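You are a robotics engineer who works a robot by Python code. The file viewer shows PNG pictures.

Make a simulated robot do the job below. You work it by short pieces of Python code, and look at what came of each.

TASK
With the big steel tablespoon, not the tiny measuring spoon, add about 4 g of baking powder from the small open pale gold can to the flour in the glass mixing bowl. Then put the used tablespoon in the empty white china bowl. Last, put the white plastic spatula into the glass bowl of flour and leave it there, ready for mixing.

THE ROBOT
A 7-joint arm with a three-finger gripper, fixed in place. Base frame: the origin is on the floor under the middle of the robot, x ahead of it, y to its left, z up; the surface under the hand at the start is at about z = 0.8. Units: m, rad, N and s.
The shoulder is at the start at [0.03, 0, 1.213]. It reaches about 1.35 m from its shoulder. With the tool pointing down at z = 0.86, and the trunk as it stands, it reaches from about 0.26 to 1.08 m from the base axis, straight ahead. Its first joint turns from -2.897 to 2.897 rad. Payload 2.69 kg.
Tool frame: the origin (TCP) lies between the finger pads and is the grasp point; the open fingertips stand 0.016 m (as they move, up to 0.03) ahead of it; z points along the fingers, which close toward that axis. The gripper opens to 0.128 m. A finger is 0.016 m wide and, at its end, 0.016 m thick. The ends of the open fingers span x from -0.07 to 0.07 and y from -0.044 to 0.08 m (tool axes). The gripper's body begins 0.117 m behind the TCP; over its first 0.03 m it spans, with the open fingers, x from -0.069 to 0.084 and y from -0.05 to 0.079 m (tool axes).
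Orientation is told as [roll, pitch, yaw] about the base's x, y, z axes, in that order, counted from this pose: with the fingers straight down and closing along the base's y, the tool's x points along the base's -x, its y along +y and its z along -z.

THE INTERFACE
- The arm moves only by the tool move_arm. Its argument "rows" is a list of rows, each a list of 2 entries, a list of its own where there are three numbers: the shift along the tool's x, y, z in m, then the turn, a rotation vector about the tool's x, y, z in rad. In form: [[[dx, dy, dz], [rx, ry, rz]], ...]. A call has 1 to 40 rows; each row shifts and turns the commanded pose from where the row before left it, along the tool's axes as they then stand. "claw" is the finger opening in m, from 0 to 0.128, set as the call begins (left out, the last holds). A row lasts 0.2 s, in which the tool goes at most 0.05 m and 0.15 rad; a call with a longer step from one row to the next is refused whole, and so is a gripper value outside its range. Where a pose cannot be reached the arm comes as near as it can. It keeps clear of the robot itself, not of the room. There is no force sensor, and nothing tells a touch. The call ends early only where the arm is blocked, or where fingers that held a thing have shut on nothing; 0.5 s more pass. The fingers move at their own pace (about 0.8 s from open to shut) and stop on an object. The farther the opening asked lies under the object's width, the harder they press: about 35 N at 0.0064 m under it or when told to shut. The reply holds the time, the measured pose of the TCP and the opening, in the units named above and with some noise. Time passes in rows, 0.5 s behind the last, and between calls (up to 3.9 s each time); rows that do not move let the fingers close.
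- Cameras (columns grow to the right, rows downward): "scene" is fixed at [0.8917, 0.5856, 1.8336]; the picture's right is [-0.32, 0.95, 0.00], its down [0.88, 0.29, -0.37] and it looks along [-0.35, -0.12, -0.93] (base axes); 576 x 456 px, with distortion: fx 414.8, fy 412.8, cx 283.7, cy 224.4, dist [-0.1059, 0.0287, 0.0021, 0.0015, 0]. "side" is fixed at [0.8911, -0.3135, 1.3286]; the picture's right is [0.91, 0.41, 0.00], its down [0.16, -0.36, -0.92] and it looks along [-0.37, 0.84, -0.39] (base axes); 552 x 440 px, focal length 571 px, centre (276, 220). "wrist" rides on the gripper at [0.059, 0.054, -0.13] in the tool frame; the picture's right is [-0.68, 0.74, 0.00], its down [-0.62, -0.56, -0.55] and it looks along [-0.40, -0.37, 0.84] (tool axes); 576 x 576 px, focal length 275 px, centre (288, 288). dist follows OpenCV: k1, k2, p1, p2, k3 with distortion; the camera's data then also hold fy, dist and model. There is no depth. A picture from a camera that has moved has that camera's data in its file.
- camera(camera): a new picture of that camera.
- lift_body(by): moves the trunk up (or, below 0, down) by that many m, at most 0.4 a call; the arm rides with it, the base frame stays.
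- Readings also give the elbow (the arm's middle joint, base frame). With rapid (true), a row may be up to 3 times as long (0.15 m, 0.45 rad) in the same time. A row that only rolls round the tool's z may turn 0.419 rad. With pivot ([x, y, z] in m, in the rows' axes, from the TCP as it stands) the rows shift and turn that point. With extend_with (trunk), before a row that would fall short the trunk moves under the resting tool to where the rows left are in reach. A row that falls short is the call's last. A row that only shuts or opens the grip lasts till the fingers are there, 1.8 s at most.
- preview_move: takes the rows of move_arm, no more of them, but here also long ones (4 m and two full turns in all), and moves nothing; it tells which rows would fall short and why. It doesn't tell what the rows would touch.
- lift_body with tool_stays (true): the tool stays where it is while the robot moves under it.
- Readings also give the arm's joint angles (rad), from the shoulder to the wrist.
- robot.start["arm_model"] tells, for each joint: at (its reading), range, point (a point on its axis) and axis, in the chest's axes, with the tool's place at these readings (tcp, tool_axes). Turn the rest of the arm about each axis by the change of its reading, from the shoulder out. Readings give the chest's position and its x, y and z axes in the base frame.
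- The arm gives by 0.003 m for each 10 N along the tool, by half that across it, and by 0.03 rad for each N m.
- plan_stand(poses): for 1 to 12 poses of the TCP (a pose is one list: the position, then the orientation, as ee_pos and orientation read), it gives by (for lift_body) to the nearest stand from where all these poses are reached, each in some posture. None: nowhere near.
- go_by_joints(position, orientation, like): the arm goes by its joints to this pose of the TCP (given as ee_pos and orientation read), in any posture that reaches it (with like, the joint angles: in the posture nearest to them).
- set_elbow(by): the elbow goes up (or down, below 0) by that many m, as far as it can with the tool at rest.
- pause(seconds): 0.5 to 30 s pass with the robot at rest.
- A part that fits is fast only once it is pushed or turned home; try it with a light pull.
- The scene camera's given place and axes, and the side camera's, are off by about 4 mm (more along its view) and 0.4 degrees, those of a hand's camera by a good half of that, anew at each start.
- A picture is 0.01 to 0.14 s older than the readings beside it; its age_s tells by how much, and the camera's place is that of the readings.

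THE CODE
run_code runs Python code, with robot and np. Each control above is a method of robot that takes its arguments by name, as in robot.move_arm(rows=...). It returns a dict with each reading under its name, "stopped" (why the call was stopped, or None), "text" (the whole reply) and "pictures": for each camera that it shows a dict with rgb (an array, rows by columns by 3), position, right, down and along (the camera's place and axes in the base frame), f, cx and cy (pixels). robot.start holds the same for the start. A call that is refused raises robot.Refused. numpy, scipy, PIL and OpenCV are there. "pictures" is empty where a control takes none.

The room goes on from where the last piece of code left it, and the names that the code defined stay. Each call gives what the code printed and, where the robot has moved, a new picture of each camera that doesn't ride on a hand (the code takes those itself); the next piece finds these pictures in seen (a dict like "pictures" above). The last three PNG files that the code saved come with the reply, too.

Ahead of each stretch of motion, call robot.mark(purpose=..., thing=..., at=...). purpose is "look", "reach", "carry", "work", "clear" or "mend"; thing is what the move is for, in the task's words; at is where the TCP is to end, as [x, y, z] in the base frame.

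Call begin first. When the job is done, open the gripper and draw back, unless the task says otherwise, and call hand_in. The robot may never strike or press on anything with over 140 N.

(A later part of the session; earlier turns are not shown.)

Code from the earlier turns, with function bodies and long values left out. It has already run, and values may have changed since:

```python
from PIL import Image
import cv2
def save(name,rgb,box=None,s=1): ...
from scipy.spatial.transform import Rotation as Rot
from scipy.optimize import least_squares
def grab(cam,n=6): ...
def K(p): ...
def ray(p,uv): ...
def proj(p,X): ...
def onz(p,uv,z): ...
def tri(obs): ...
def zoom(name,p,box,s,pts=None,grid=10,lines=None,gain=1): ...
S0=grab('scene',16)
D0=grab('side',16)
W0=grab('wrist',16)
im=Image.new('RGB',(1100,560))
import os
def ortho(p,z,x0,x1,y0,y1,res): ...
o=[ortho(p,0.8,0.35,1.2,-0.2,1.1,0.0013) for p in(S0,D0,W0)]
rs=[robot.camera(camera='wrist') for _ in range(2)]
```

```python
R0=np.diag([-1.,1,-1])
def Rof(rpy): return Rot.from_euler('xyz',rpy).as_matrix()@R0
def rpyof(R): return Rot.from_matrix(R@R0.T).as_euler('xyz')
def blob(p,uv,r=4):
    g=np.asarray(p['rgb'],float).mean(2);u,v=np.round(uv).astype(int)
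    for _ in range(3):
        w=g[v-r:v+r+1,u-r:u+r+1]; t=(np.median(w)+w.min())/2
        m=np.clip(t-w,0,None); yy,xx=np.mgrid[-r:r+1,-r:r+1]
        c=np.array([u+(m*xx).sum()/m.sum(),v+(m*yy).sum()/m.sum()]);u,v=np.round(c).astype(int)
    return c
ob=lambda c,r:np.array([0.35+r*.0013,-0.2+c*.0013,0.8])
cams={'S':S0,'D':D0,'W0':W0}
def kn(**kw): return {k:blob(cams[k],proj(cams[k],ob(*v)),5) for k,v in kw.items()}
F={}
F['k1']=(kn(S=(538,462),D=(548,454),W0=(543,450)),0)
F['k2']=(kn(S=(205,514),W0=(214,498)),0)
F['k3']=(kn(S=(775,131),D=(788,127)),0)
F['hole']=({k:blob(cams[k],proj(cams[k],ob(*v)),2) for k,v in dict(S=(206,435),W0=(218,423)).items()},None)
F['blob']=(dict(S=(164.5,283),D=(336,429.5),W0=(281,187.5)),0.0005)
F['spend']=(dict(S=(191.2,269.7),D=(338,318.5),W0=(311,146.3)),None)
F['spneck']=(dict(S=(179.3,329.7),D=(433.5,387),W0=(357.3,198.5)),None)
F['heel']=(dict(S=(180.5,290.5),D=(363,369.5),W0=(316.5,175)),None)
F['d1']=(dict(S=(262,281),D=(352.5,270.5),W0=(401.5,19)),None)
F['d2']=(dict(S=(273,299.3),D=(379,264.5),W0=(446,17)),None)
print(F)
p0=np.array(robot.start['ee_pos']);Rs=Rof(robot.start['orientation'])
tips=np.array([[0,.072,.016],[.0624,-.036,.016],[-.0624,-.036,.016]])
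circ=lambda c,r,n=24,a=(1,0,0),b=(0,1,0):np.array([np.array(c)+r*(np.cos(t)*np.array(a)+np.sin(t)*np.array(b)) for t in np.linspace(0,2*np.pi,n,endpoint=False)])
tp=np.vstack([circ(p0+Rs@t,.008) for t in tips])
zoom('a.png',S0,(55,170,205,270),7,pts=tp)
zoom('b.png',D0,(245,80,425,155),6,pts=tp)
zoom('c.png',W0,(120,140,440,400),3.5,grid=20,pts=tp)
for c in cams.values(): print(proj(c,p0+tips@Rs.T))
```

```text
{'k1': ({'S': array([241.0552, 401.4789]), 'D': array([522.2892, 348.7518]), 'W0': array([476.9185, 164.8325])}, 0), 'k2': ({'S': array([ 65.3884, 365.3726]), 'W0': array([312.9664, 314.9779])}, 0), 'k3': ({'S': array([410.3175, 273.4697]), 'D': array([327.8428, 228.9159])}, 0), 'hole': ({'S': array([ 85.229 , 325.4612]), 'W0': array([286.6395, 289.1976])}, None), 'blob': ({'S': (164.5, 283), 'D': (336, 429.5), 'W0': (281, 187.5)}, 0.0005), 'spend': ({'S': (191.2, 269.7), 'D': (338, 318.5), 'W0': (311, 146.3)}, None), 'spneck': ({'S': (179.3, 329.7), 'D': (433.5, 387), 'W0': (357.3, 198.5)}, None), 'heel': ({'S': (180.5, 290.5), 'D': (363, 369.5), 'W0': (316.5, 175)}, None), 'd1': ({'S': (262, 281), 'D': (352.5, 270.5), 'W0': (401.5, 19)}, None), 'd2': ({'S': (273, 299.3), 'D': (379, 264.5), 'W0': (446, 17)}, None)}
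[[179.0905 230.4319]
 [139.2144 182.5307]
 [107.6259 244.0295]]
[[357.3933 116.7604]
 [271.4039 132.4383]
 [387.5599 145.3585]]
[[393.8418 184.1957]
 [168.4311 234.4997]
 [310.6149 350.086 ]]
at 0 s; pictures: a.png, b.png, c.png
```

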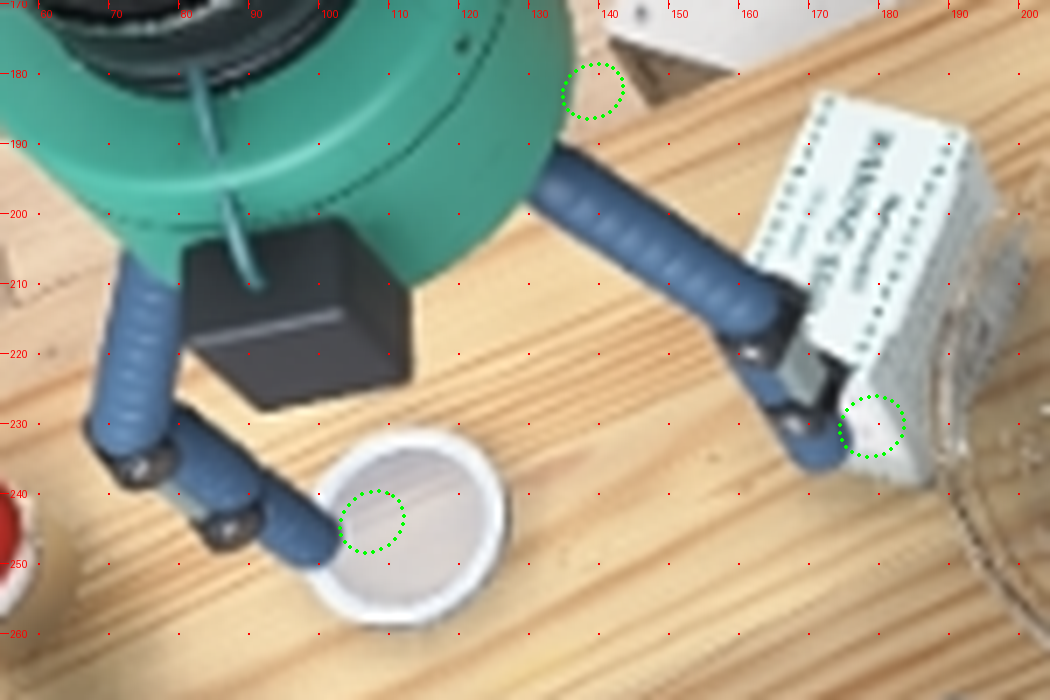

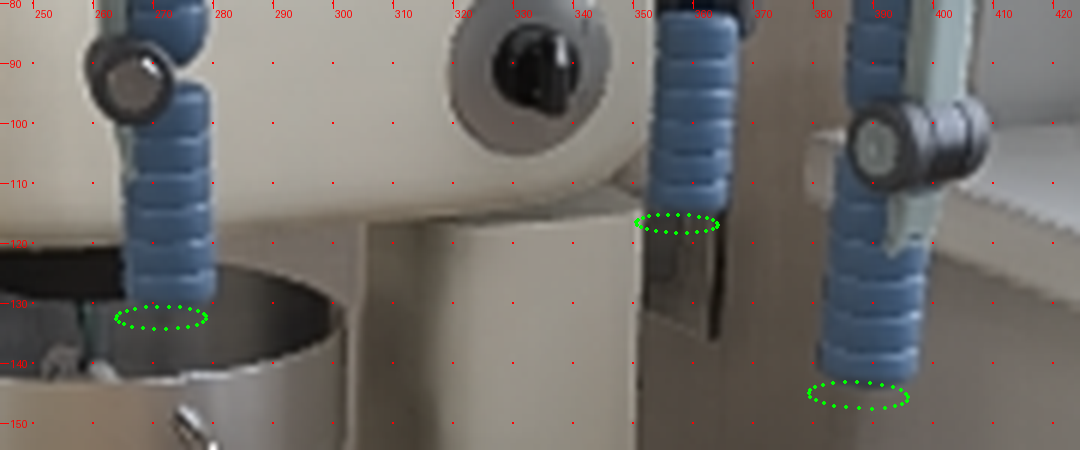

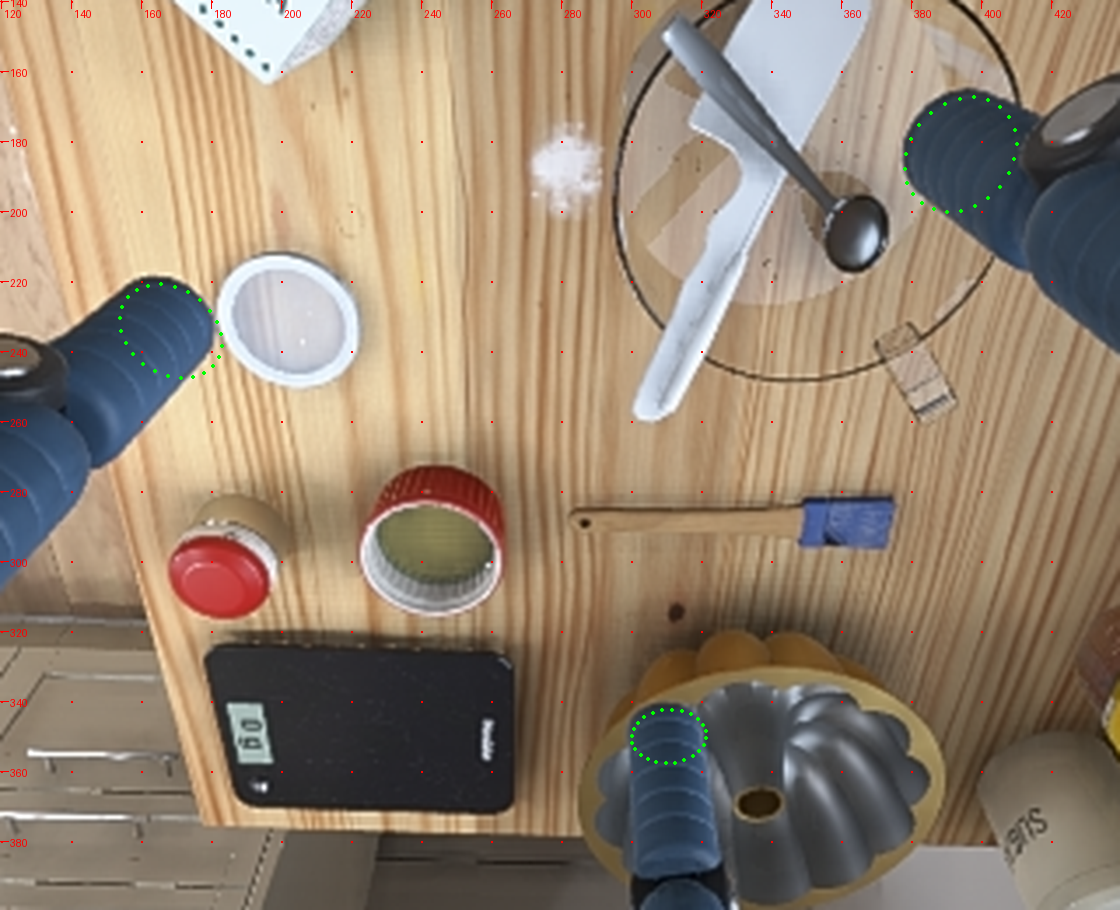

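```python
def corr(p,x):
    q=dict(p);B=np.stack([p['right'],p['down'],p['along']],1)
    q['position']=p['position']+B@x[:3];B2=B@Rot.from_rotvec(x[3:6]).as_matrix()
    q['right'],q['down'],q['along']=B2.T
    return q
known=[('S',p0+Rs@tips[0],(171.3,232.5)),('S',p0+Rs@tips[2],(98.7,246.3)),
('D',p0+Rs@tips[0],(359,113.8)),('D',p0+Rs@tips[1],(273,128.8)),('D',p0+Rs@tips[2],(389,142.0)),
('W0',p0+Rs@tips[0],(393.5,182)),('W0',p0+Rs@tips[1],(166,232)),('W0',p0+Rs@tips[2],(309.7,348))]
def BA(verbose=True):
    names=list(F);X0=[tri([(cams[k],np.array(v)) for k,v in F[n][0].items()])[0] for n in names]
    ws=[k for k in cams if k[0]=='W']
    n0=19+6*len(ws)
    def getc(x):
        c={}
        for k in cams:
            if k[0]=='W':
                i=ws.index(k);c[k]=corr(corr(cams[k],x[12:18]),x[19+6*i:25+6*i])
            else: c[k]=corr(cams[k],x[0:6] if k[0]=='S' else x[6:12])
        return c
    def res(x):
        c=getc(x);r=[x[0:3]/[.004,.004,.006],x[3:6]/.007,x[6:9]/[.004,.004,.006],x[9:12]/.007,x[12:15]/.0025,x[15:18]/.004,[x[18]/.003]]
        for i in range(len(ws)): r+=[x[19+6*i:22+6*i]/.0004,x[22+6*i:25+6*i]/.001]
        X=x[n0:].reshape(-1,3)
        for n,Xi in zip(names,X):
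            for k,uv in F[n][0].items(): r.append((proj(c[k],Xi)-uv)/(0.3 if n[0]=='k' else 0.7))
            if F[n][1] is not None: r.append([(Xi[2]-0.8-x[18]-F[n][1])/.0003])
        for k,Xk,uv in known: r.append((proj(c[k],Xk)-uv)/(1.0 if k[0]=='W' else 0.6))
        return np.concatenate(r)
    s=least_squares(res,np.r_[np.zeros(n0),np.ravel(X0)],x_scale=.003,loss='soft_l1')
    c=getc(s.x);X=dict(zip(names,s.x[n0:].reshape(-1,3)))
    if verbose:
        print('cost',s.cost,'\nS',s.x[:6],'\nD',s.x[6:12],'\nW',s.x[12:18],'table',s.x[18])
        for n in names: print(n,X[n],{k:np.round(proj(c[k],X[n])-uv,1).tolist() for k,uv in F[n][0].items()})
        for k,Xk,uv in known: print(k,np.round(proj(c[k],Xk)-uv,1))
    return s.x,c,X
cx,C,X=BA()
zoom('a.png',S0,(180,170,310,285),8)
zoom('b.png',D0,(170,235,350,375),6)
zoom('c.png',D0,(335,195,445,270),8)
```

```text
cost 10.185587293682602 
S [0.0024 0.0001 0.0109 0.0039 0.0106 0.0032] 
D [ 0.0004  0.0038  0.0004  0.0002 -0.0028 -0.0028] 
W [-0.0004  0.0011  0.0003 -0.0008  0.0059  0.0009] table -0.0007308993658047206
k1 [0.9387 0.5089 0.7992] {'S': [-0.0, 0.1], 'D': [-0.1, -0.0], 'W0': [0.0, 0.1]}
k2 [1.0036 0.0782 0.7993] {'S': [-0.0, 0.0], 'W0': [-0.0, -0.0]}
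k3 [0.5143 0.8165 0.7992] {'S': [-0.0, -0.0], 'D': [0.0, -0.1]}
hole [0.9003 0.0856 0.8079] {'S': [0.1, 0.0], 'W0': [-0.1, 0.1]}
blob [0.7326 0.2272 0.7998] {'S': [0.4, -1.1], 'D': [-0.0, 0.5], 'W0': [0.5, 0.0]}
spend [0.7026 0.3115 0.9071] {'S': [0.2, -0.1], 'D': [0.3, -0.0], 'W0': [-0.3, 0.0]}
spneck [0.8333 0.3188 0.8323] {'S': [0.2, -0.0], 'D': [-0.6, 0.1], 'W0': [0.7, 0.7]}
heel [0.7471 0.2906 0.853 ] {'S': [0.3, -0.3], 'D': [0.8, -0.0], 'W0': [-0.6, -0.1]}
d1 [0.6742 0.4709 0.8952] {'S': [-0.8, -0.1], 'D': [0.3, 0.2], 'W0': [-0.0, -0.3]}
d2 [0.7069 0.5092 0.895 ] {'S': [-0.5, 0.2], 'D': [0.1, 0.1], 'W0': [-0.0, -0.2]}
S [ 0.2 -0.1]
S [-0.   0.2]
D [-0. -0.]
D [-0.2  0.1]
D [ 0.1 -0.2]
W0 [-0.7 -0.3]
W0 [0.9 0.1]
W0 [-0.2  0.4]
at 0 s; pictures: a.png, b.png, c.png
```

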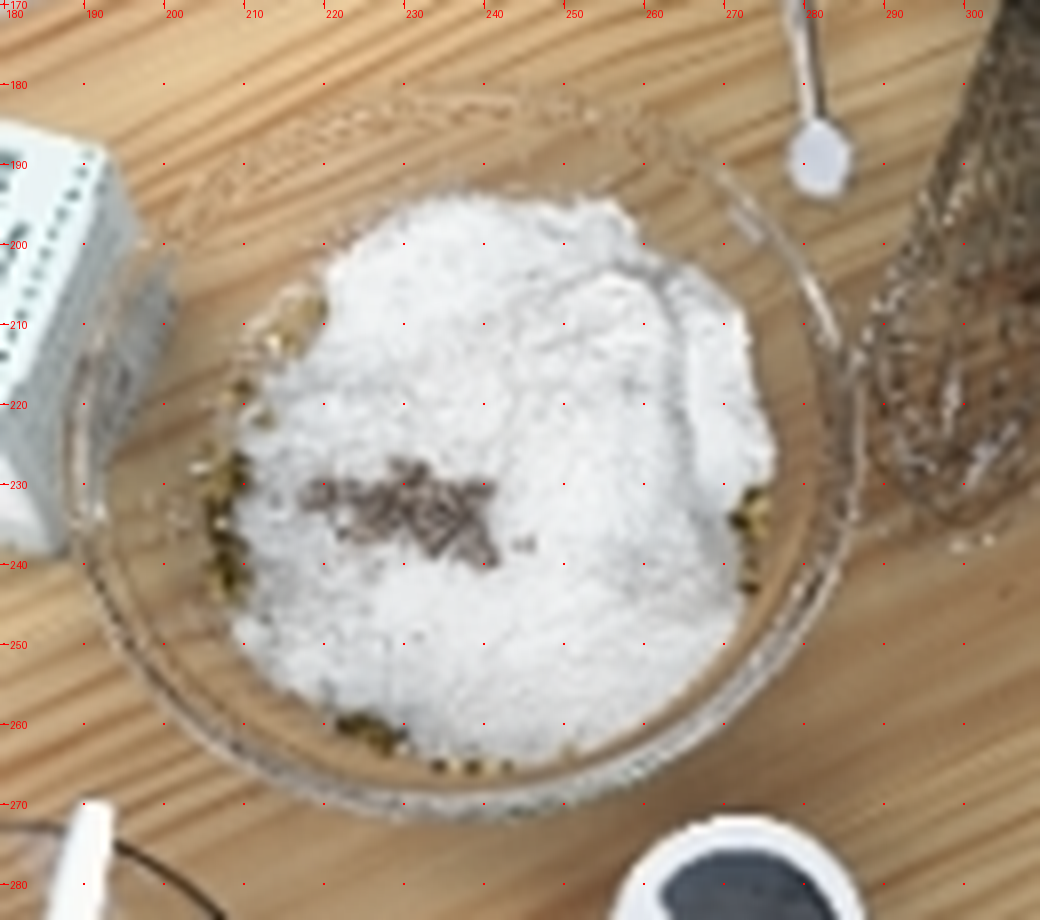

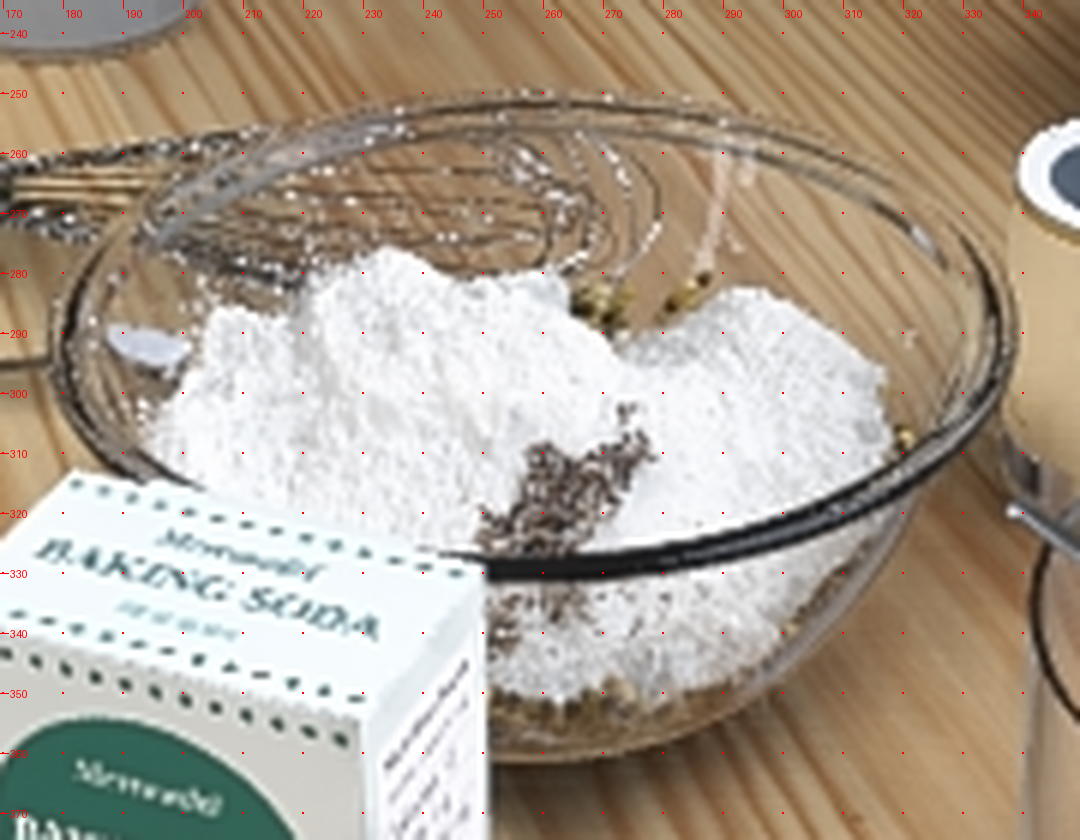

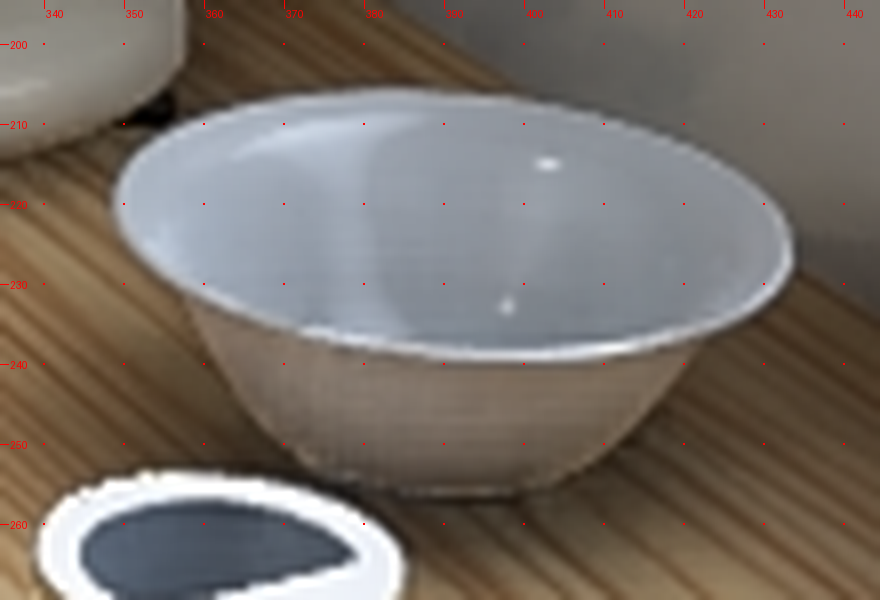

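```python
def fitc(obs,x0):
    def r(x): return np.concatenate([np.linalg.norm(np.atleast_2d(onz(C[k],uv,x[2]))[:,:2]-x[:2],axis=1)-x[3] for k,uv in obs.items()])
    s=least_squares(r,x0);return s.x,np.abs(s.fun).max()
jug=fitc(dict(S=[(180,272.5),(139,313),(216.3,308),(175,350.3),(200,278.5),(150,341.5),(203,338)],D=[(342,335),(483,353),(420,385),(400,303.7),(460,319.5),(360,365)],W0=[(295,197),(362,129.7),(347,248),(400,149),(390,230)]),[.8,.3,.9,.09]);print('jug',jug)
can=fitc(dict(S=[(272,271.4),(255.7,288),(288,287.5),(272,303.5)],D=[(339,262.5),(385,266),(359,253.3),(366,275.7)],W0=[(391.7,12),(419,46),(450,26),(460,1),(398,34)]),[.7,.5,.9,.036]);print('can',can)
hole=fitc(dict(S=[(272,275.6),(284.4,287),(280,278.7),(280,297),(265,277.7)],D=[(344.5,264),(360,256.8),(372,259.5)],W0=[(400.3,8),(452,1),(449.7,10)]),[.7,.5,.9,.03]);print('hole',hole)
gb=fitc(dict(S=[(238,181),(187.3,226),(287.5,226),(237,272.3),(200,258.5),(275,256)],D=[(178,294),(339,291),(260,249.5),(262,331.5),(310,321.5)]),[.55,.35,.9,.12]);print('glass',gb)
wb=fitc(dict(S=[(383,284.5),(346,320),(419.5,322),(383,357.5)],D=[(348.6,220),(434,225.5),(385,206),(398,239.7)]),[.65,.75,.86,.085]);print('white',wb)
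print('seed',tri([(C['S'],np.array((245,237.5))),(C['D'],np.array((274,303))),(C['W0'],np.array((289.5,4.5)))]))
for s_ in[(274,281),(274,289),(278.5,281)]:
  for w_ in[(414,10),(431,2)]:
    print(s_,w_,tri([(C['S'],np.array(s_)),(C['W0'],np.array(w_))]))
print('tip',tri([(C['S'],np.array((175,351.5))),(C['D'],np.array((472,416.5)))]))
print('spat end',tri([(C['S'],np.array((122.7,300.5))),(C['W0'],np.array((305,259.5)))]))
print('box corner',tri([(C['S'],np.array((192.5,188))),(C['D'],np.array((181.5,313)))]))
```

```text
jug (array([0.7989, 0.315 , 0.8988, 0.0877]), np.float64(0.0025707938609960124))
can (array([0.6807, 0.4987, 0.8953, 0.0377]), np.float64(0.0017468064468939212))
hole (array([0.681 , 0.499 , 0.8937, 0.0284]), np.float64(0.000999822778454288))
glass (array([0.5587, 0.3692, 0.8943, 0.1218]), np.float64(0.00303227369170099))
white (array([0.667 , 0.7638, 0.8645, 0.0858]), np.float64(0.0019451047403386962))
seed (array([0.5729, 0.3908, 0.8547]), [array([-0. ,  0.1]), array([ 0.1, -0. ]), array([-0.3, -0.3])])
(274, 281) (414, 10) (array([0.6707, 0.4935, 0.8866]), [array([-2.9,  2.5]), array([  1. , -10.8])])
(274, 281) (431, 2) (array([0.6765, 0.4971, 0.9163]), [array([-2.4,  2.1]), array([ 1.1, -9.8])])
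(274, 289) (414, 10) (array([0.6776, 0.5003, 0.86  ]), [array([-0.9,  0.8]), array([ 0.2, -3.1])])
(274, 289) (431, 2) (array([0.6835, 0.5039, 0.8926]), [array([-0.4,  0.4]), array([ 0.2, -1.6])])
(278.5, 281) (414, 10) (array([0.6683, 0.5002, 0.8759]), [array([-4.2,  3.5]), array([  1.6, -15.6])])
(278.5, 281) (431, 2) (array([0.6743, 0.5038, 0.9064]), [array([-3.7,  3.2]), array([  1.8, -14.8])])
tip (array([0.8847, 0.3204, 0.8017]), [array([-0.2,  0.6]), array([-1.1, -0.3])])
spat end (array([0.821 , 0.1986, 0.9243]), [array([0.2, 0. ]), array([-0.1,  0.3])])
box corner (array([0.5083, 0.2325, 0.9105]), [array([-0., -0.]), array([0., 0.])])
at 0 s; pictures: none, as the robot has not moved
```

```python
cc=np.array([.681,.499])
for k,uvs in dict(W0=[(431,2),(431.5,9),(431,16),(414,10)],S=[(267,280.5),(272,279.5),(278,280.5),(274,289),(274,281)]).items():
  for uv in uvs:
    print(k,uv,[(z,round(float(np.linalg.norm(onz(C[k],uv,z)[:2]-cc))*1000,1)) for z in(.88,.87,.86,.85,.84,.83,.82)])
def enh(p,box,s,lo,hi):
    a=np.asarray(p['rgb'],float)[box[1]:box[3],box[0]:box[2]]
    a=np.clip((a-lo)/(hi-lo),0,1)*255
    return Image.fromarray(a.astype('uint8')).resize((int(a.shape[1]*s),int(a.shape[0]*s)),Image.BICUBIC)
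im=Image.new('RGB',(1300,700));im.paste(enh(S0,(257,272,288,303),20,45,115),(0,0));im.paste(enh(W0,(395,0,460,25),10,10,100),(640,0));im.save('a.png')
# spoon plane
e=X['spend'];nk=X['spneck'];a=(nk-e)/np.linalg.norm(nk-e);b=np.cross([0,0,1],a);b/=np.linalg.norm(b);n=np.cross(a,b)
print(a,b,n,np.linalg.norm(nk-e),np.degrees(np.arcsin(a[2])))
def planeimg(p,o,a,b,ar,br,res):
    A,B=np.meshgrid(np.arange(*ar,res),np.arange(*br,res))
    Pw=o+A.reshape(-1,1)*a+B.reshape(-1,1)*b
    uv=proj(p,Pw).reshape(A.shape+(2,)).astype('float32')
    im=np.clip(cv2.remap(np.asarray(p['rgb'],'float32'),uv[...,0],uv[...,1],cv2.INTER_CUBIC),0,255)
    for s in np.arange(np.ceil(ar[0]*100),ar[1]*100):
        for t in np.arange(np.ceil(br[0]*100),br[1]*100):
            i=int(round((t/100-br[0])/res));j=int(round((s/100-ar[0])/res));k=2 if (s%5==0 and t==0) else 1
            im[max(i-k,0):i+k,max(j-k,0):j+k]=(255,0,0)
    return im
save('b.png',np.vstack([planeimg(C[k],e,a,b,(-.02,.23),(-.035,.035),.0002) for k in('S','W0')]+[planeimg(C['D'],e,a,-n,(-.02,.23),(-.035,.035),.0002)]))
```

```text
W0 (431, 2) [(0.88, 10.7), (0.87, 15.0), (0.86, 19.4), (0.85, 23.8), (0.84, 28.2), (0.83, 32.6), (0.82, 37.0)]
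W0 (431.5, 9) [(0.88, 12.8), (0.87, 16.3), (0.86, 20.2), (0.85, 24.3), (0.84, 28.4), (0.83, 32.6), (0.82, 36.9)]
W0 (431, 16) [(0.88, 16.1), (0.87, 18.6), (0.86, 21.8), (0.85, 25.3), (0.84, 29.0), (0.83, 32.9), (0.82, 36.9)]
W0 (414, 10) [(0.88, 8.5), (0.87, 4.6), (0.86, 1.2), (0.85, 3.8), (0.84, 7.7), (0.83, 11.6), (0.82, 15.6)]
S (267, 280.5) [(0.88, 23.4), (0.87, 25.8), (0.86, 28.2), (0.85, 30.7), (0.84, 33.2), (0.83, 35.7), (0.82, 38.2)]
S (272, 279.5) [(0.88, 22.6), (0.87, 25.2), (0.86, 27.8), (0.85, 30.4), (0.84, 33.0), (0.83, 35.6), (0.82, 38.3)]
S (278, 280.5) [(0.88, 24.5), (0.87, 26.6), (0.86, 28.8), (0.85, 31.1), (0.84, 33.4), (0.83, 35.8), (0.82, 38.2)]
S (274, 289) [(0.88, 4.6), (0.87, 5.0), (0.86, 6.3), (0.85, 8.2), (0.84, 10.2), (0.83, 12.4), (0.82, 14.6)]
S (274, 281) [(0.88, 19.5), (0.87, 22.0), (0.86, 24.5), (0.85, 27.0), (0.84, 29.5), (0.83, 32.1), (0.82, 34.6)]
[ 0.8668  0.0486 -0.4962] [-0.056   0.9984  0.    ] [0.4954 0.0278 0.8682] 0.1508062830293252 -29.749367857103454
at 0 s; pictures: a.png, b.png
```

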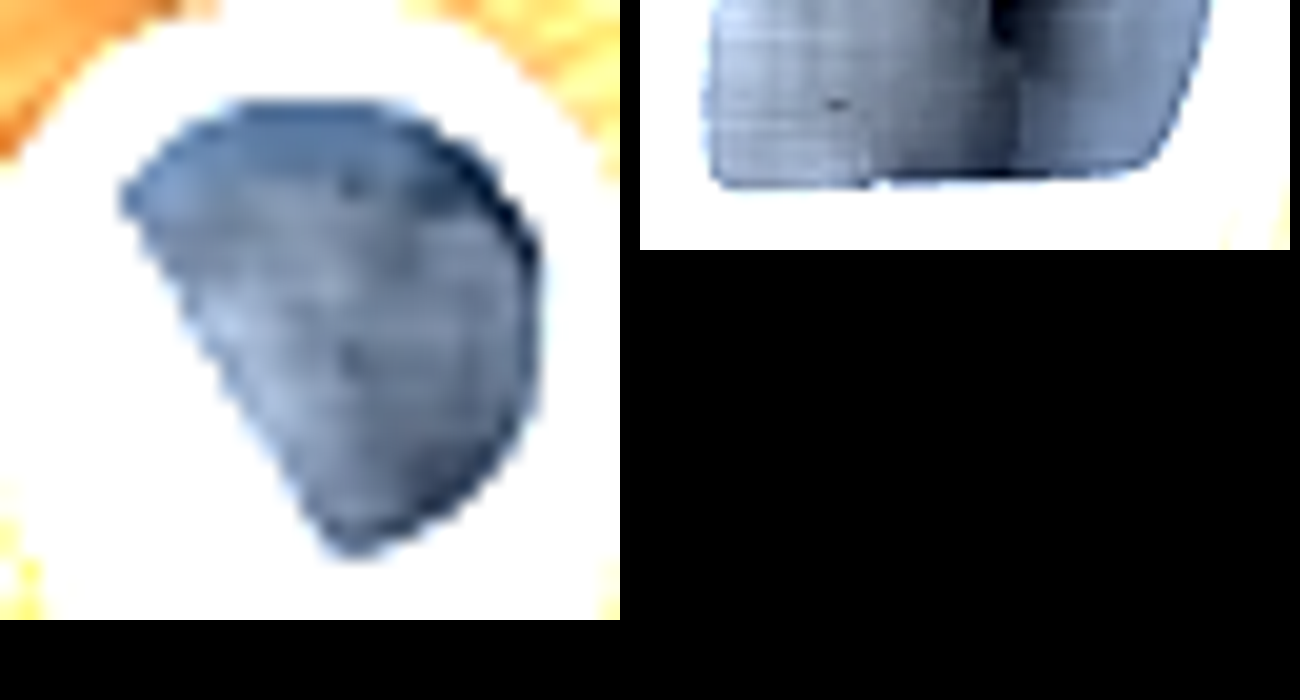

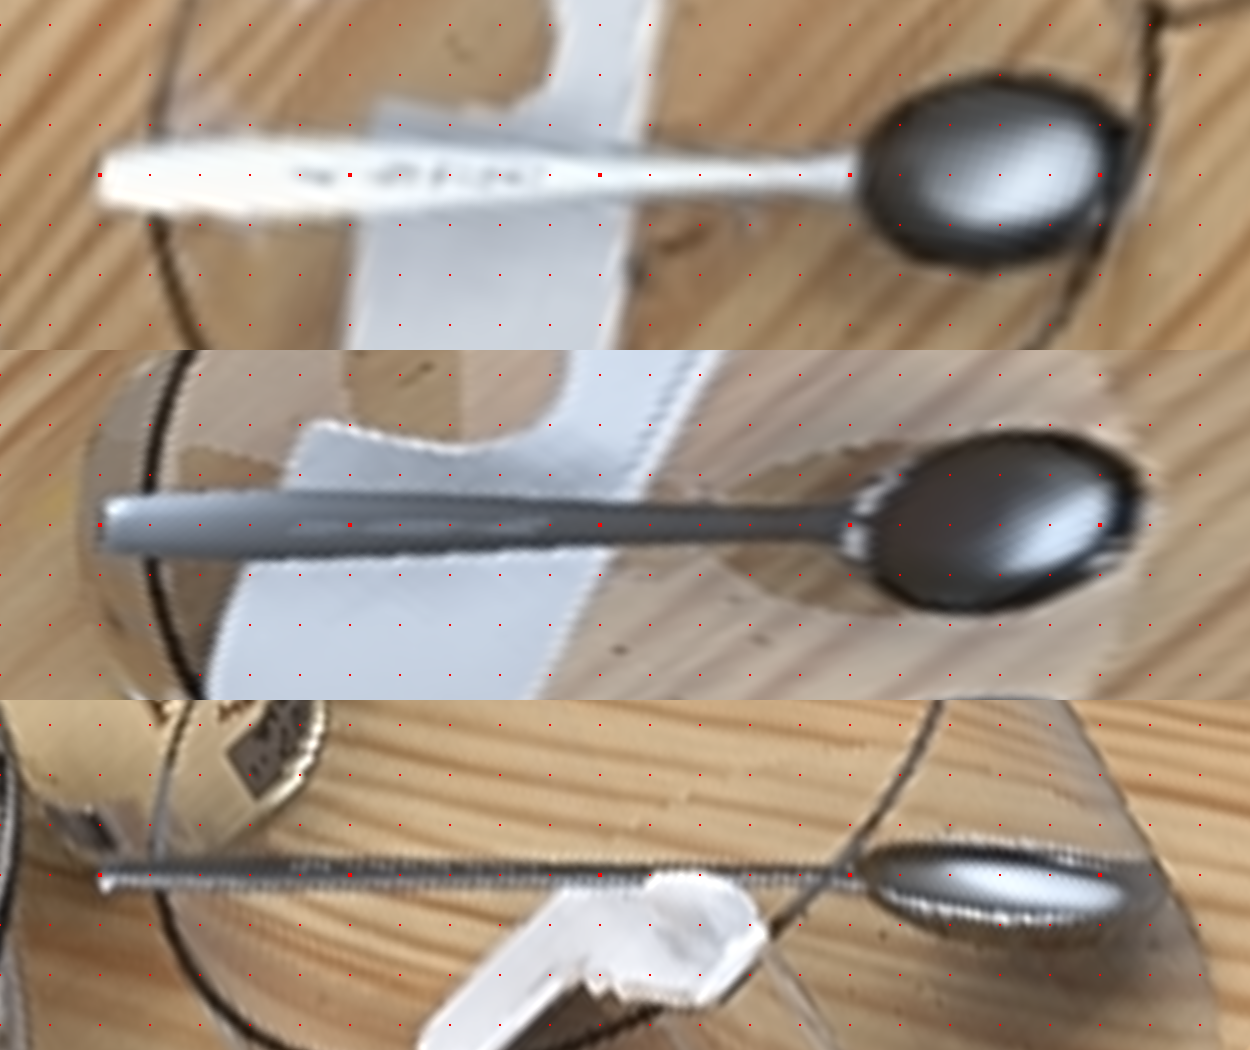

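```python
# rim of spoon bowl from rectified pictures -> pixels
def back(k,px,row0,bb): 
    return proj(C[k],np.array([e+(-.02+u*.0002)*a+(-.035+(v-row0)*.0002)*bb for u,v in px]))
rim=dict(S=back('S',[(857,172),(880,120),(930,86),(1000,74),(1070,88),(1120,122),(1080,243),(1030,263),(980,268),(920,256),(875,222)],0,b),
 W0=back('W0',[(852,530),(880,475),(940,445),(1020,430),(1090,443),(1135,478),(1142,505),(1110,560),(1040,602),(965,614),(900,600),(865,570)],350,b),
 D=back('D',[(857,868),(900,845),(980,838),(1060,845),(1130,862),(1100,918),(1030,920),(960,914),(900,900)],700,-n))
def sframe(az,th,ro):
    a_=np.array([np.cos(az)*np.cos(th),np.sin(az)*np.cos(th),-np.sin(th)]);b_=np.array([-np.sin(az),np.cos(az),0]);n_=np.cross(a_,b_)
    return np.stack([a_,b_*np.cos(ro)+n_*np.sin(ro),n_*np.cos(ro)-b_*np.sin(ro)],1)
def rr(x):
    M=sframe(*x[3:6]);o=[]
    for k,uv in rim.items():
        d=ray(C[k],uv);t=((x[:3]-C[k]['position'])@M[:,2])/(d@M[:,2]);q=(C[k]['position']+d*t[:,None]-x[:3])@M
        o.append((np.hypot(q[:,0]/x[6],q[:,1]/x[7])-1)*np.abs(d@M[:,2]))
    return np.concatenate(o)
s=least_squares(rr,np.r_[e+.18*a,.056,.52,-.2,.029,.019],x_scale=[.001]*3+[.03]*3+[.001]*2);print(s.x,np.degrees(s.x[3:6]),np.abs(s.fun).max(),(s.x[:3]-e)@np.stack([a,b,n],1))
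# spatula
for nm,(u1,u2) in dict(notch=((175.5,303.7),(331.5,190)),hump=((163,300.3),(321.5,206)),ridge=((163,309),(332.5,211)),rim1=((143,298.5),(309.5,233)),rim2=((139.5,307),(320.5,241.5)),tipc=((220,317),(368,139))).items():
    print(nm,tri([(C['S'],np.array(u1)),(C['W0'],np.array(u2))]))
AM=robot.start['arm_model'];q_at=np.array(AM['at']);lim=np.array(AM['range'])
def fk(q,chest=np.array([0,0,1.2124])):
    R=np.eye(3);t=np.zeros(3);pts=[]
    for i in range(7):
        pt=np.array(AM['point'][i]);Ri=Rot.from_rotvec(np.array(AM['axis'][i])*(q[i]-q_at[i])).as_matrix()
        pts.append(R@pt+t+chest);t=t+R@(pt-Ri@pt);R=R@Ri
    return R@np.array(AM['tcp'])+t+chest,R@np.array(AM['tool_axes']).T,np.array(pts)
def ik(p,R,q0):
    def r(q):
        pp,RR,_=fk(q);return np.r_[(pp-p)*10,Rot.from_matrix(RR@R.T).as_rotvec()*3,(q-q0)*.02]
    s=least_squares(r,np.clip(q0,lim[:,0]+1e-3,lim[:,1]-1e-3),bounds=(lim[:,0],lim[:,1]));return s.x,np.abs(s.fun[:6]).max()
def toolfrom(M,al,flip):
    z=np.cos(al)*M[:,0]-np.sin(al)*M[:,2];y=M[:,1]*(-1 if flip else 1);return np.stack([np.cross(y,z),y,z],1)
d2r=np.pi/180
for flip in(0,1):
    q=q_at.copy();q[6]=-2.6 if flip else .3
    for nm,tip,az,th,ro in[('grasp',e+.209*a,3,30,-15),('lift',(.8,.42,.97),-20,50,0),('enter',(.675,.505,.91),-41,78,0),('deep',(.675,.505,.81),-41,80,0),('sc',(.70,.48,.82),-41,52,0),('out',(.67,.51,.91),-41,25,0),('over',(.58,.36,.92),-41,10,0),('dump',(.57,.37,.89),-41,95,0),('white',(.70,.73,.82),-41,25,0)]:
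        M=sframe(az*d2r,th*d2r,ro*d2r);R=toolfrom(M,63*d2r,flip);p=np.array(tip)-.15*M[:,0]-.012*R[:,2]
        q,er=ik(p,R,q);print(flip,nm,p,np.round(q,2),round(er,3))
```

```text
[ 0.858   0.3195  0.8181  0.0929  0.5182 -0.2149  0.028   0.0186] [  5.3228  29.6907 -12.3125] 0.031410973609240556 [ 0.1792 -0.0007 -0.    ]
notch (array([0.7817, 0.2943, 0.8596]), [array([ 0.4, -0.1]), array([-0.1,  0.6])])
hump (array([0.7859, 0.2679, 0.8758]), [array([ 0.2, -0. ]), array([-0.1,  0.3])])
ridge (array([0.8045, 0.2762, 0.876 ]), [array([ 0.2, -0. ]), array([-0.1,  0.2])])
rim1 (array([0.7998, 0.2291, 0.8983]), [array([-0.3,  0. ]), array([ 0.2, -0.3])])
rim2 (array([0.8206, 0.2338, 0.9069]), [array([0.1, 0. ]), array([-0.1,  0.2])])
tipc (array([0.7723, 0.3907, 0.7981]), [array([-1. ,  0.4]), array([ 0.4, -1.7])])
0 grasp [0.7543 0.3177 0.8901] [-0.48  0.66  0.5   1.21 -0.25  0.91  0.47] 0.0
0 lift [0.7138 0.4514 1.096 ] [-0.48  0.64  0.33  1.08  0.3   1.37  0.73] 0.0
0 enter [0.6585 0.5193 1.0643] [-0.44  0.71  0.38  1.13  0.8   1.44  0.83] 0.0
0 deep [0.6626 0.5158 0.9649] [-0.43  0.83  0.41  1.08  0.83  1.4   0.75] 0.0
0 sc [0.6341 0.5373 0.9491] [-0.59  0.64  0.45  1.23  0.51  1.    0.98] 0.0
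0 out [0.5671 0.5995 0.9854] [-0.85  0.52  0.48  1.29 -0.05  0.86  1.6 ] 0.0
0 over [0.4659 0.4592 0.9575] [-0.94  0.22  0.69  1.62 -0.47  0.7   2.03] 0.0
0 dump [0.5883 0.3541 1.0439] [-0.24  0.54  0.66  1.25  0.86  1.63  0.56] 0.0
0 white [0.5971 0.8195 0.8954] [-0.98  1.05  0.36  0.6  -0.04  1.14  1.71] 0.0
1 grasp [0.7543 0.3177 0.8901] [-0.48  0.67  0.5   1.22 -0.25  0.91 -2.67] 0.0
1 lift [0.7138 0.4514 1.096 ] [-0.48  0.65  0.32  1.09  0.3   1.37 -2.41] 0.0
1 enter [0.6585 0.5193 1.0643] [-0.44  0.71  0.37  1.13  0.8   1.44 -2.31] 0.0
1 deep [0.6626 0.5158 0.9649] [-0.43  0.83  0.4   1.08  0.83  1.4  -2.4 ] 0.0
1 sc [0.6341 0.5373 0.9491] [-0.59  0.65  0.45  1.23  0.51  1.   -2.16] 0.0
1 out [0.5671 0.5995 0.9854] [-0.85  0.52  0.47  1.3  -0.05  0.85 -1.54] 0.0
1 over [0.4659 0.4592 0.9575] [-0.94  0.23  0.68  1.62 -0.47  0.69 -1.11] 0.0
1 dump [0.5883 0.3541 1.0439] [-0.24  0.54  0.65  1.25  0.86  1.63 -2.59] 0.0
1 white [0.5971 0.8195 0.8954] [-0.97  1.05  0.35  0.61 -0.04  1.13 -1.43] 0.0
at 0 s; pictures: none, as the robot has not moved
```

```python
cur=[p0.copy(),Rs.copy()];last=robot.start
def mkrows(fn,vp=.035,vr=.135,ease=True,minrows=2):
    ts=np.linspace(0,1,401);Ps=[fn(t) for t in ts]
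    c=np.r_[0,np.cumsum([max(np.linalg.norm(B[0]-A[0])/vp,Rot.from_matrix(A[1].T@B[1]).magnitude()/vr,1e-9) for A,B in zip(Ps,Ps[1:])])]
    N=max(minrows,int(np.ceil(c[-1]+(1.5 if ease else 0))));w=np.ones(N)
    if ease and N>=4: w[0]=w[-1]=.45;w[1]=w[-2]=.8
    tt=np.interp(np.cumsum(w)/w.sum()*c[-1],c,ts);rows=[];p,R=cur
    for t in tt:
        p2,R2=fn(t);rows.append([(R.T@(p2-p)).tolist(),Rot.from_matrix(R.T@R2).as_rotvec().tolist()]);p,R=p2,R2
    return rows,(p,R)
def run(fn,claw=None,**kw):
    global last
    rows,end=mkrows(fn,**kw);assert len(rows)<=40,len(rows)
    last=robot.move_arm(rows=rows,**({} if claw is None else dict(claw=claw)))
    cur[:]=end;rep(len(rows));return last
def rep(nr=0):
    pm=np.array(last['ee_pos']);Rm=Rof(last['orientation'])
    print(nr,'rows; t',last['time'],'stopped',last['stopped'],'pos',pm,'err',pm-cur[0],Rot.from_matrix(Rm@cur[1].T).as_rotvec(),'open',last['opening'],'q',last['joint angles'])
    if last['stopped']: print(last['text']);cur[:]=[pm,Rm]
def line(p,R):
    pa,Ra=cur;rv=Rot.from_matrix(Ra.T@R).as_rotvec()
    return lambda t:(pa+(p-pa)*t,Ra@Rot.from_rotvec(rv*t).as_matrix())
Rz=lambda t:Rot.from_rotvec([0,0,t]).as_matrix()
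AL=64*d2r
M0=sframe(np.arctan2(a[1],a[0]),29.75*d2r,-12*d2r)
Rg=toolfrom(M0,AL,1)
pg=e+.06*a-.012*Rg[:,2]-.006*Rg[:,1]
pre=pg-.055*Rg[:,2]
rv=Rot.from_matrix((Rz(np.pi)@Rs).T@Rg).as_rotvec()
fn=lambda t:(p0+(pre-p0)*t,Rz(np.pi*t)@Rs@Rot.from_rotvec(rv*t).as_matrix())
print(robot.preview_move(rows=mkrows(fn)[0])['text'])
robot.mark(purpose='reach',thing='big steel tablespoon',at=pg.tolist())
run(fn,claw=0.042)
W1=grab('wrist',6);D1=grab('side',4);S1=grab('scene',4);r1=last
cS=lambda p:corr(p,cx[:6]);cD=lambda p:corr(p,cx[6:12]);cW=lambda p:corr(p,cx[12:18])
def tipsat(o,z): 
    r=o/2+.008;return np.array([[0,r,z],[.866*r,-r/2,z],[-.866*r,-r/2,z]])
tp=np.vstack([circ(cur[0]+cur[1]@t,.008,a=cur[1][:,0],b=cur[1][:,1]) for t in tipsat(.042,.03)])
zoom('a.png',cW(W1),(0,0,576,576),2,grid=50,pts=np.vstack([tp,[e+s_*a for s_ in np.arange(0,.211,.01)]]))
zoom('b.png',cD(D1),(310,220,490,400),6,pts=tp)
```

```text
every row is in reach
26 rows; t 5.7 stopped None pos [0.757  0.3328 0.9425] err [ 0.0003 -0.0002  0.0005] [ 0.001   0.0004 -0.001 ] open 0.0419 q [-0.48, 0.618, 0.476, 1.211, -0.176, 0.972, -2.705]
at 6 s; pictures: scene, side, a.png, b.png
```

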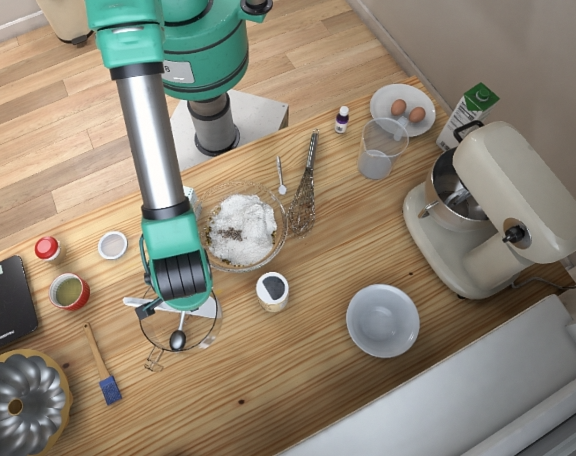

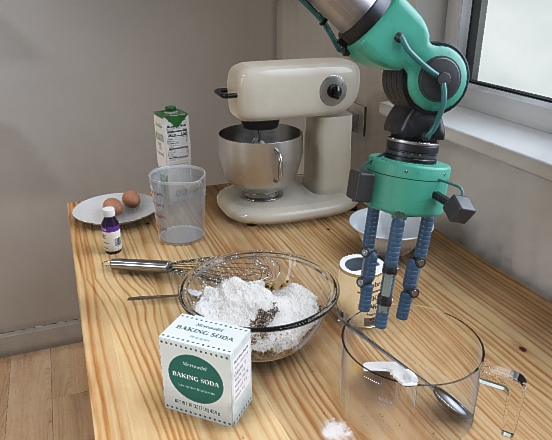

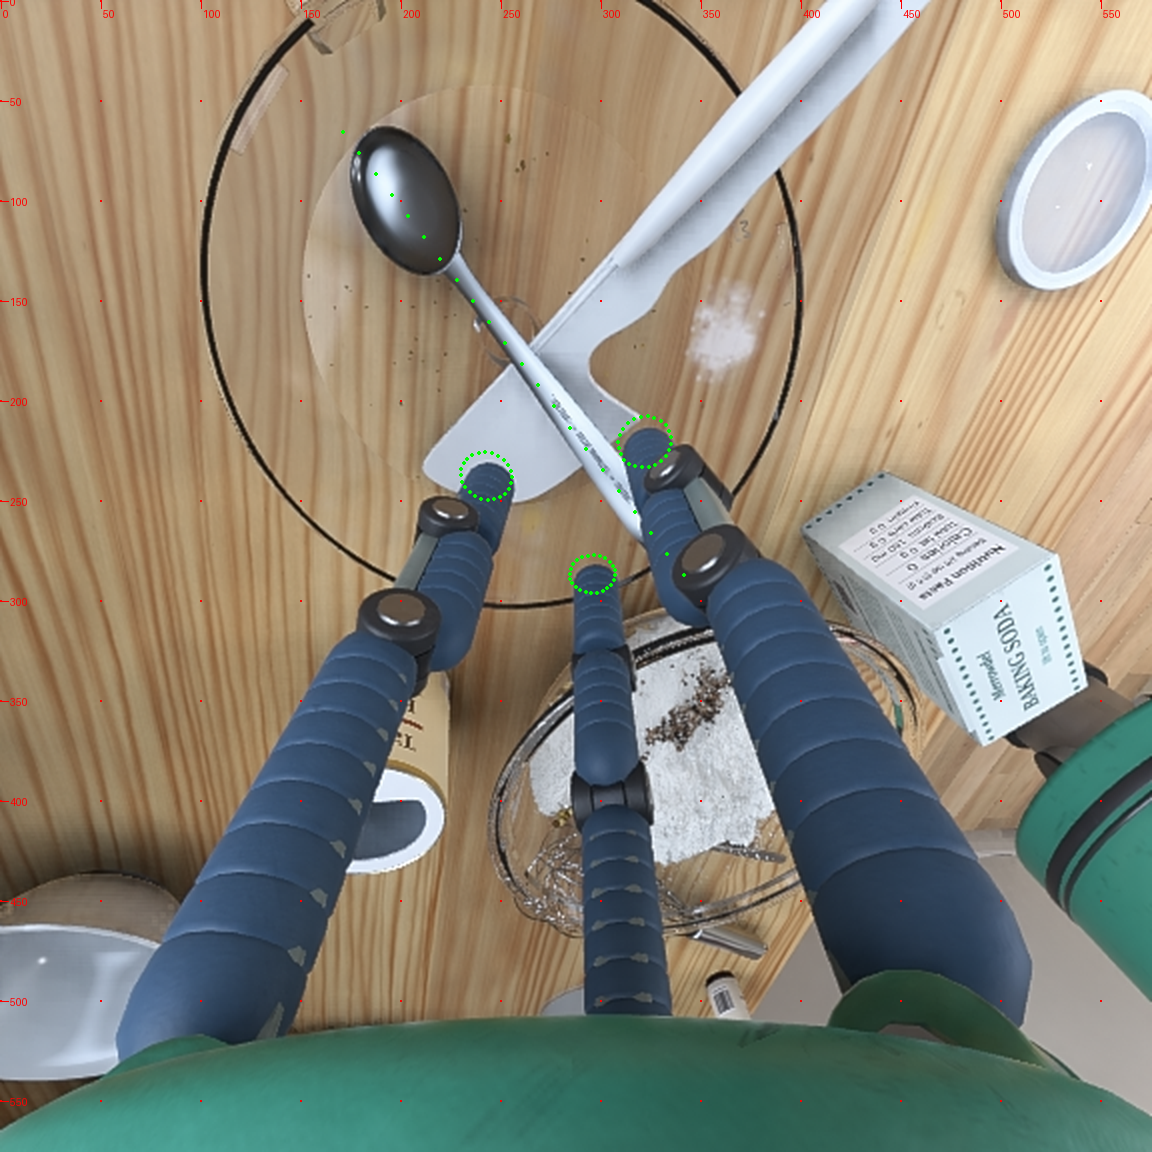

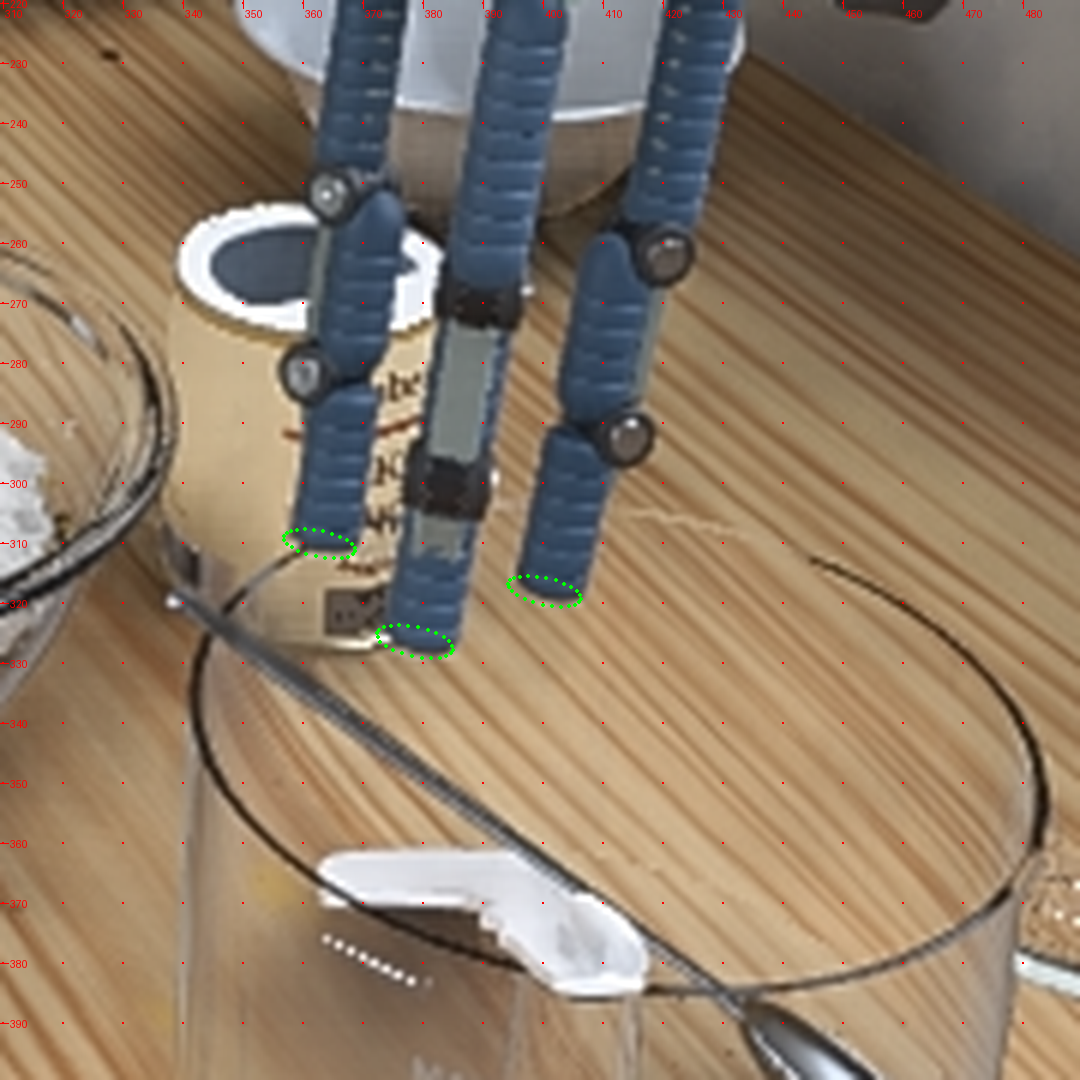

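```python
zoom('a.png',W1,(160,40,400,260),4.5)
zoom('b.png',W1,(390,30,576,385),3.4)
zoom('c.png',W0,(120,50,380,260),4.5)
```

```text
at 6 s; pictures: a.png, b.png, c.png
```

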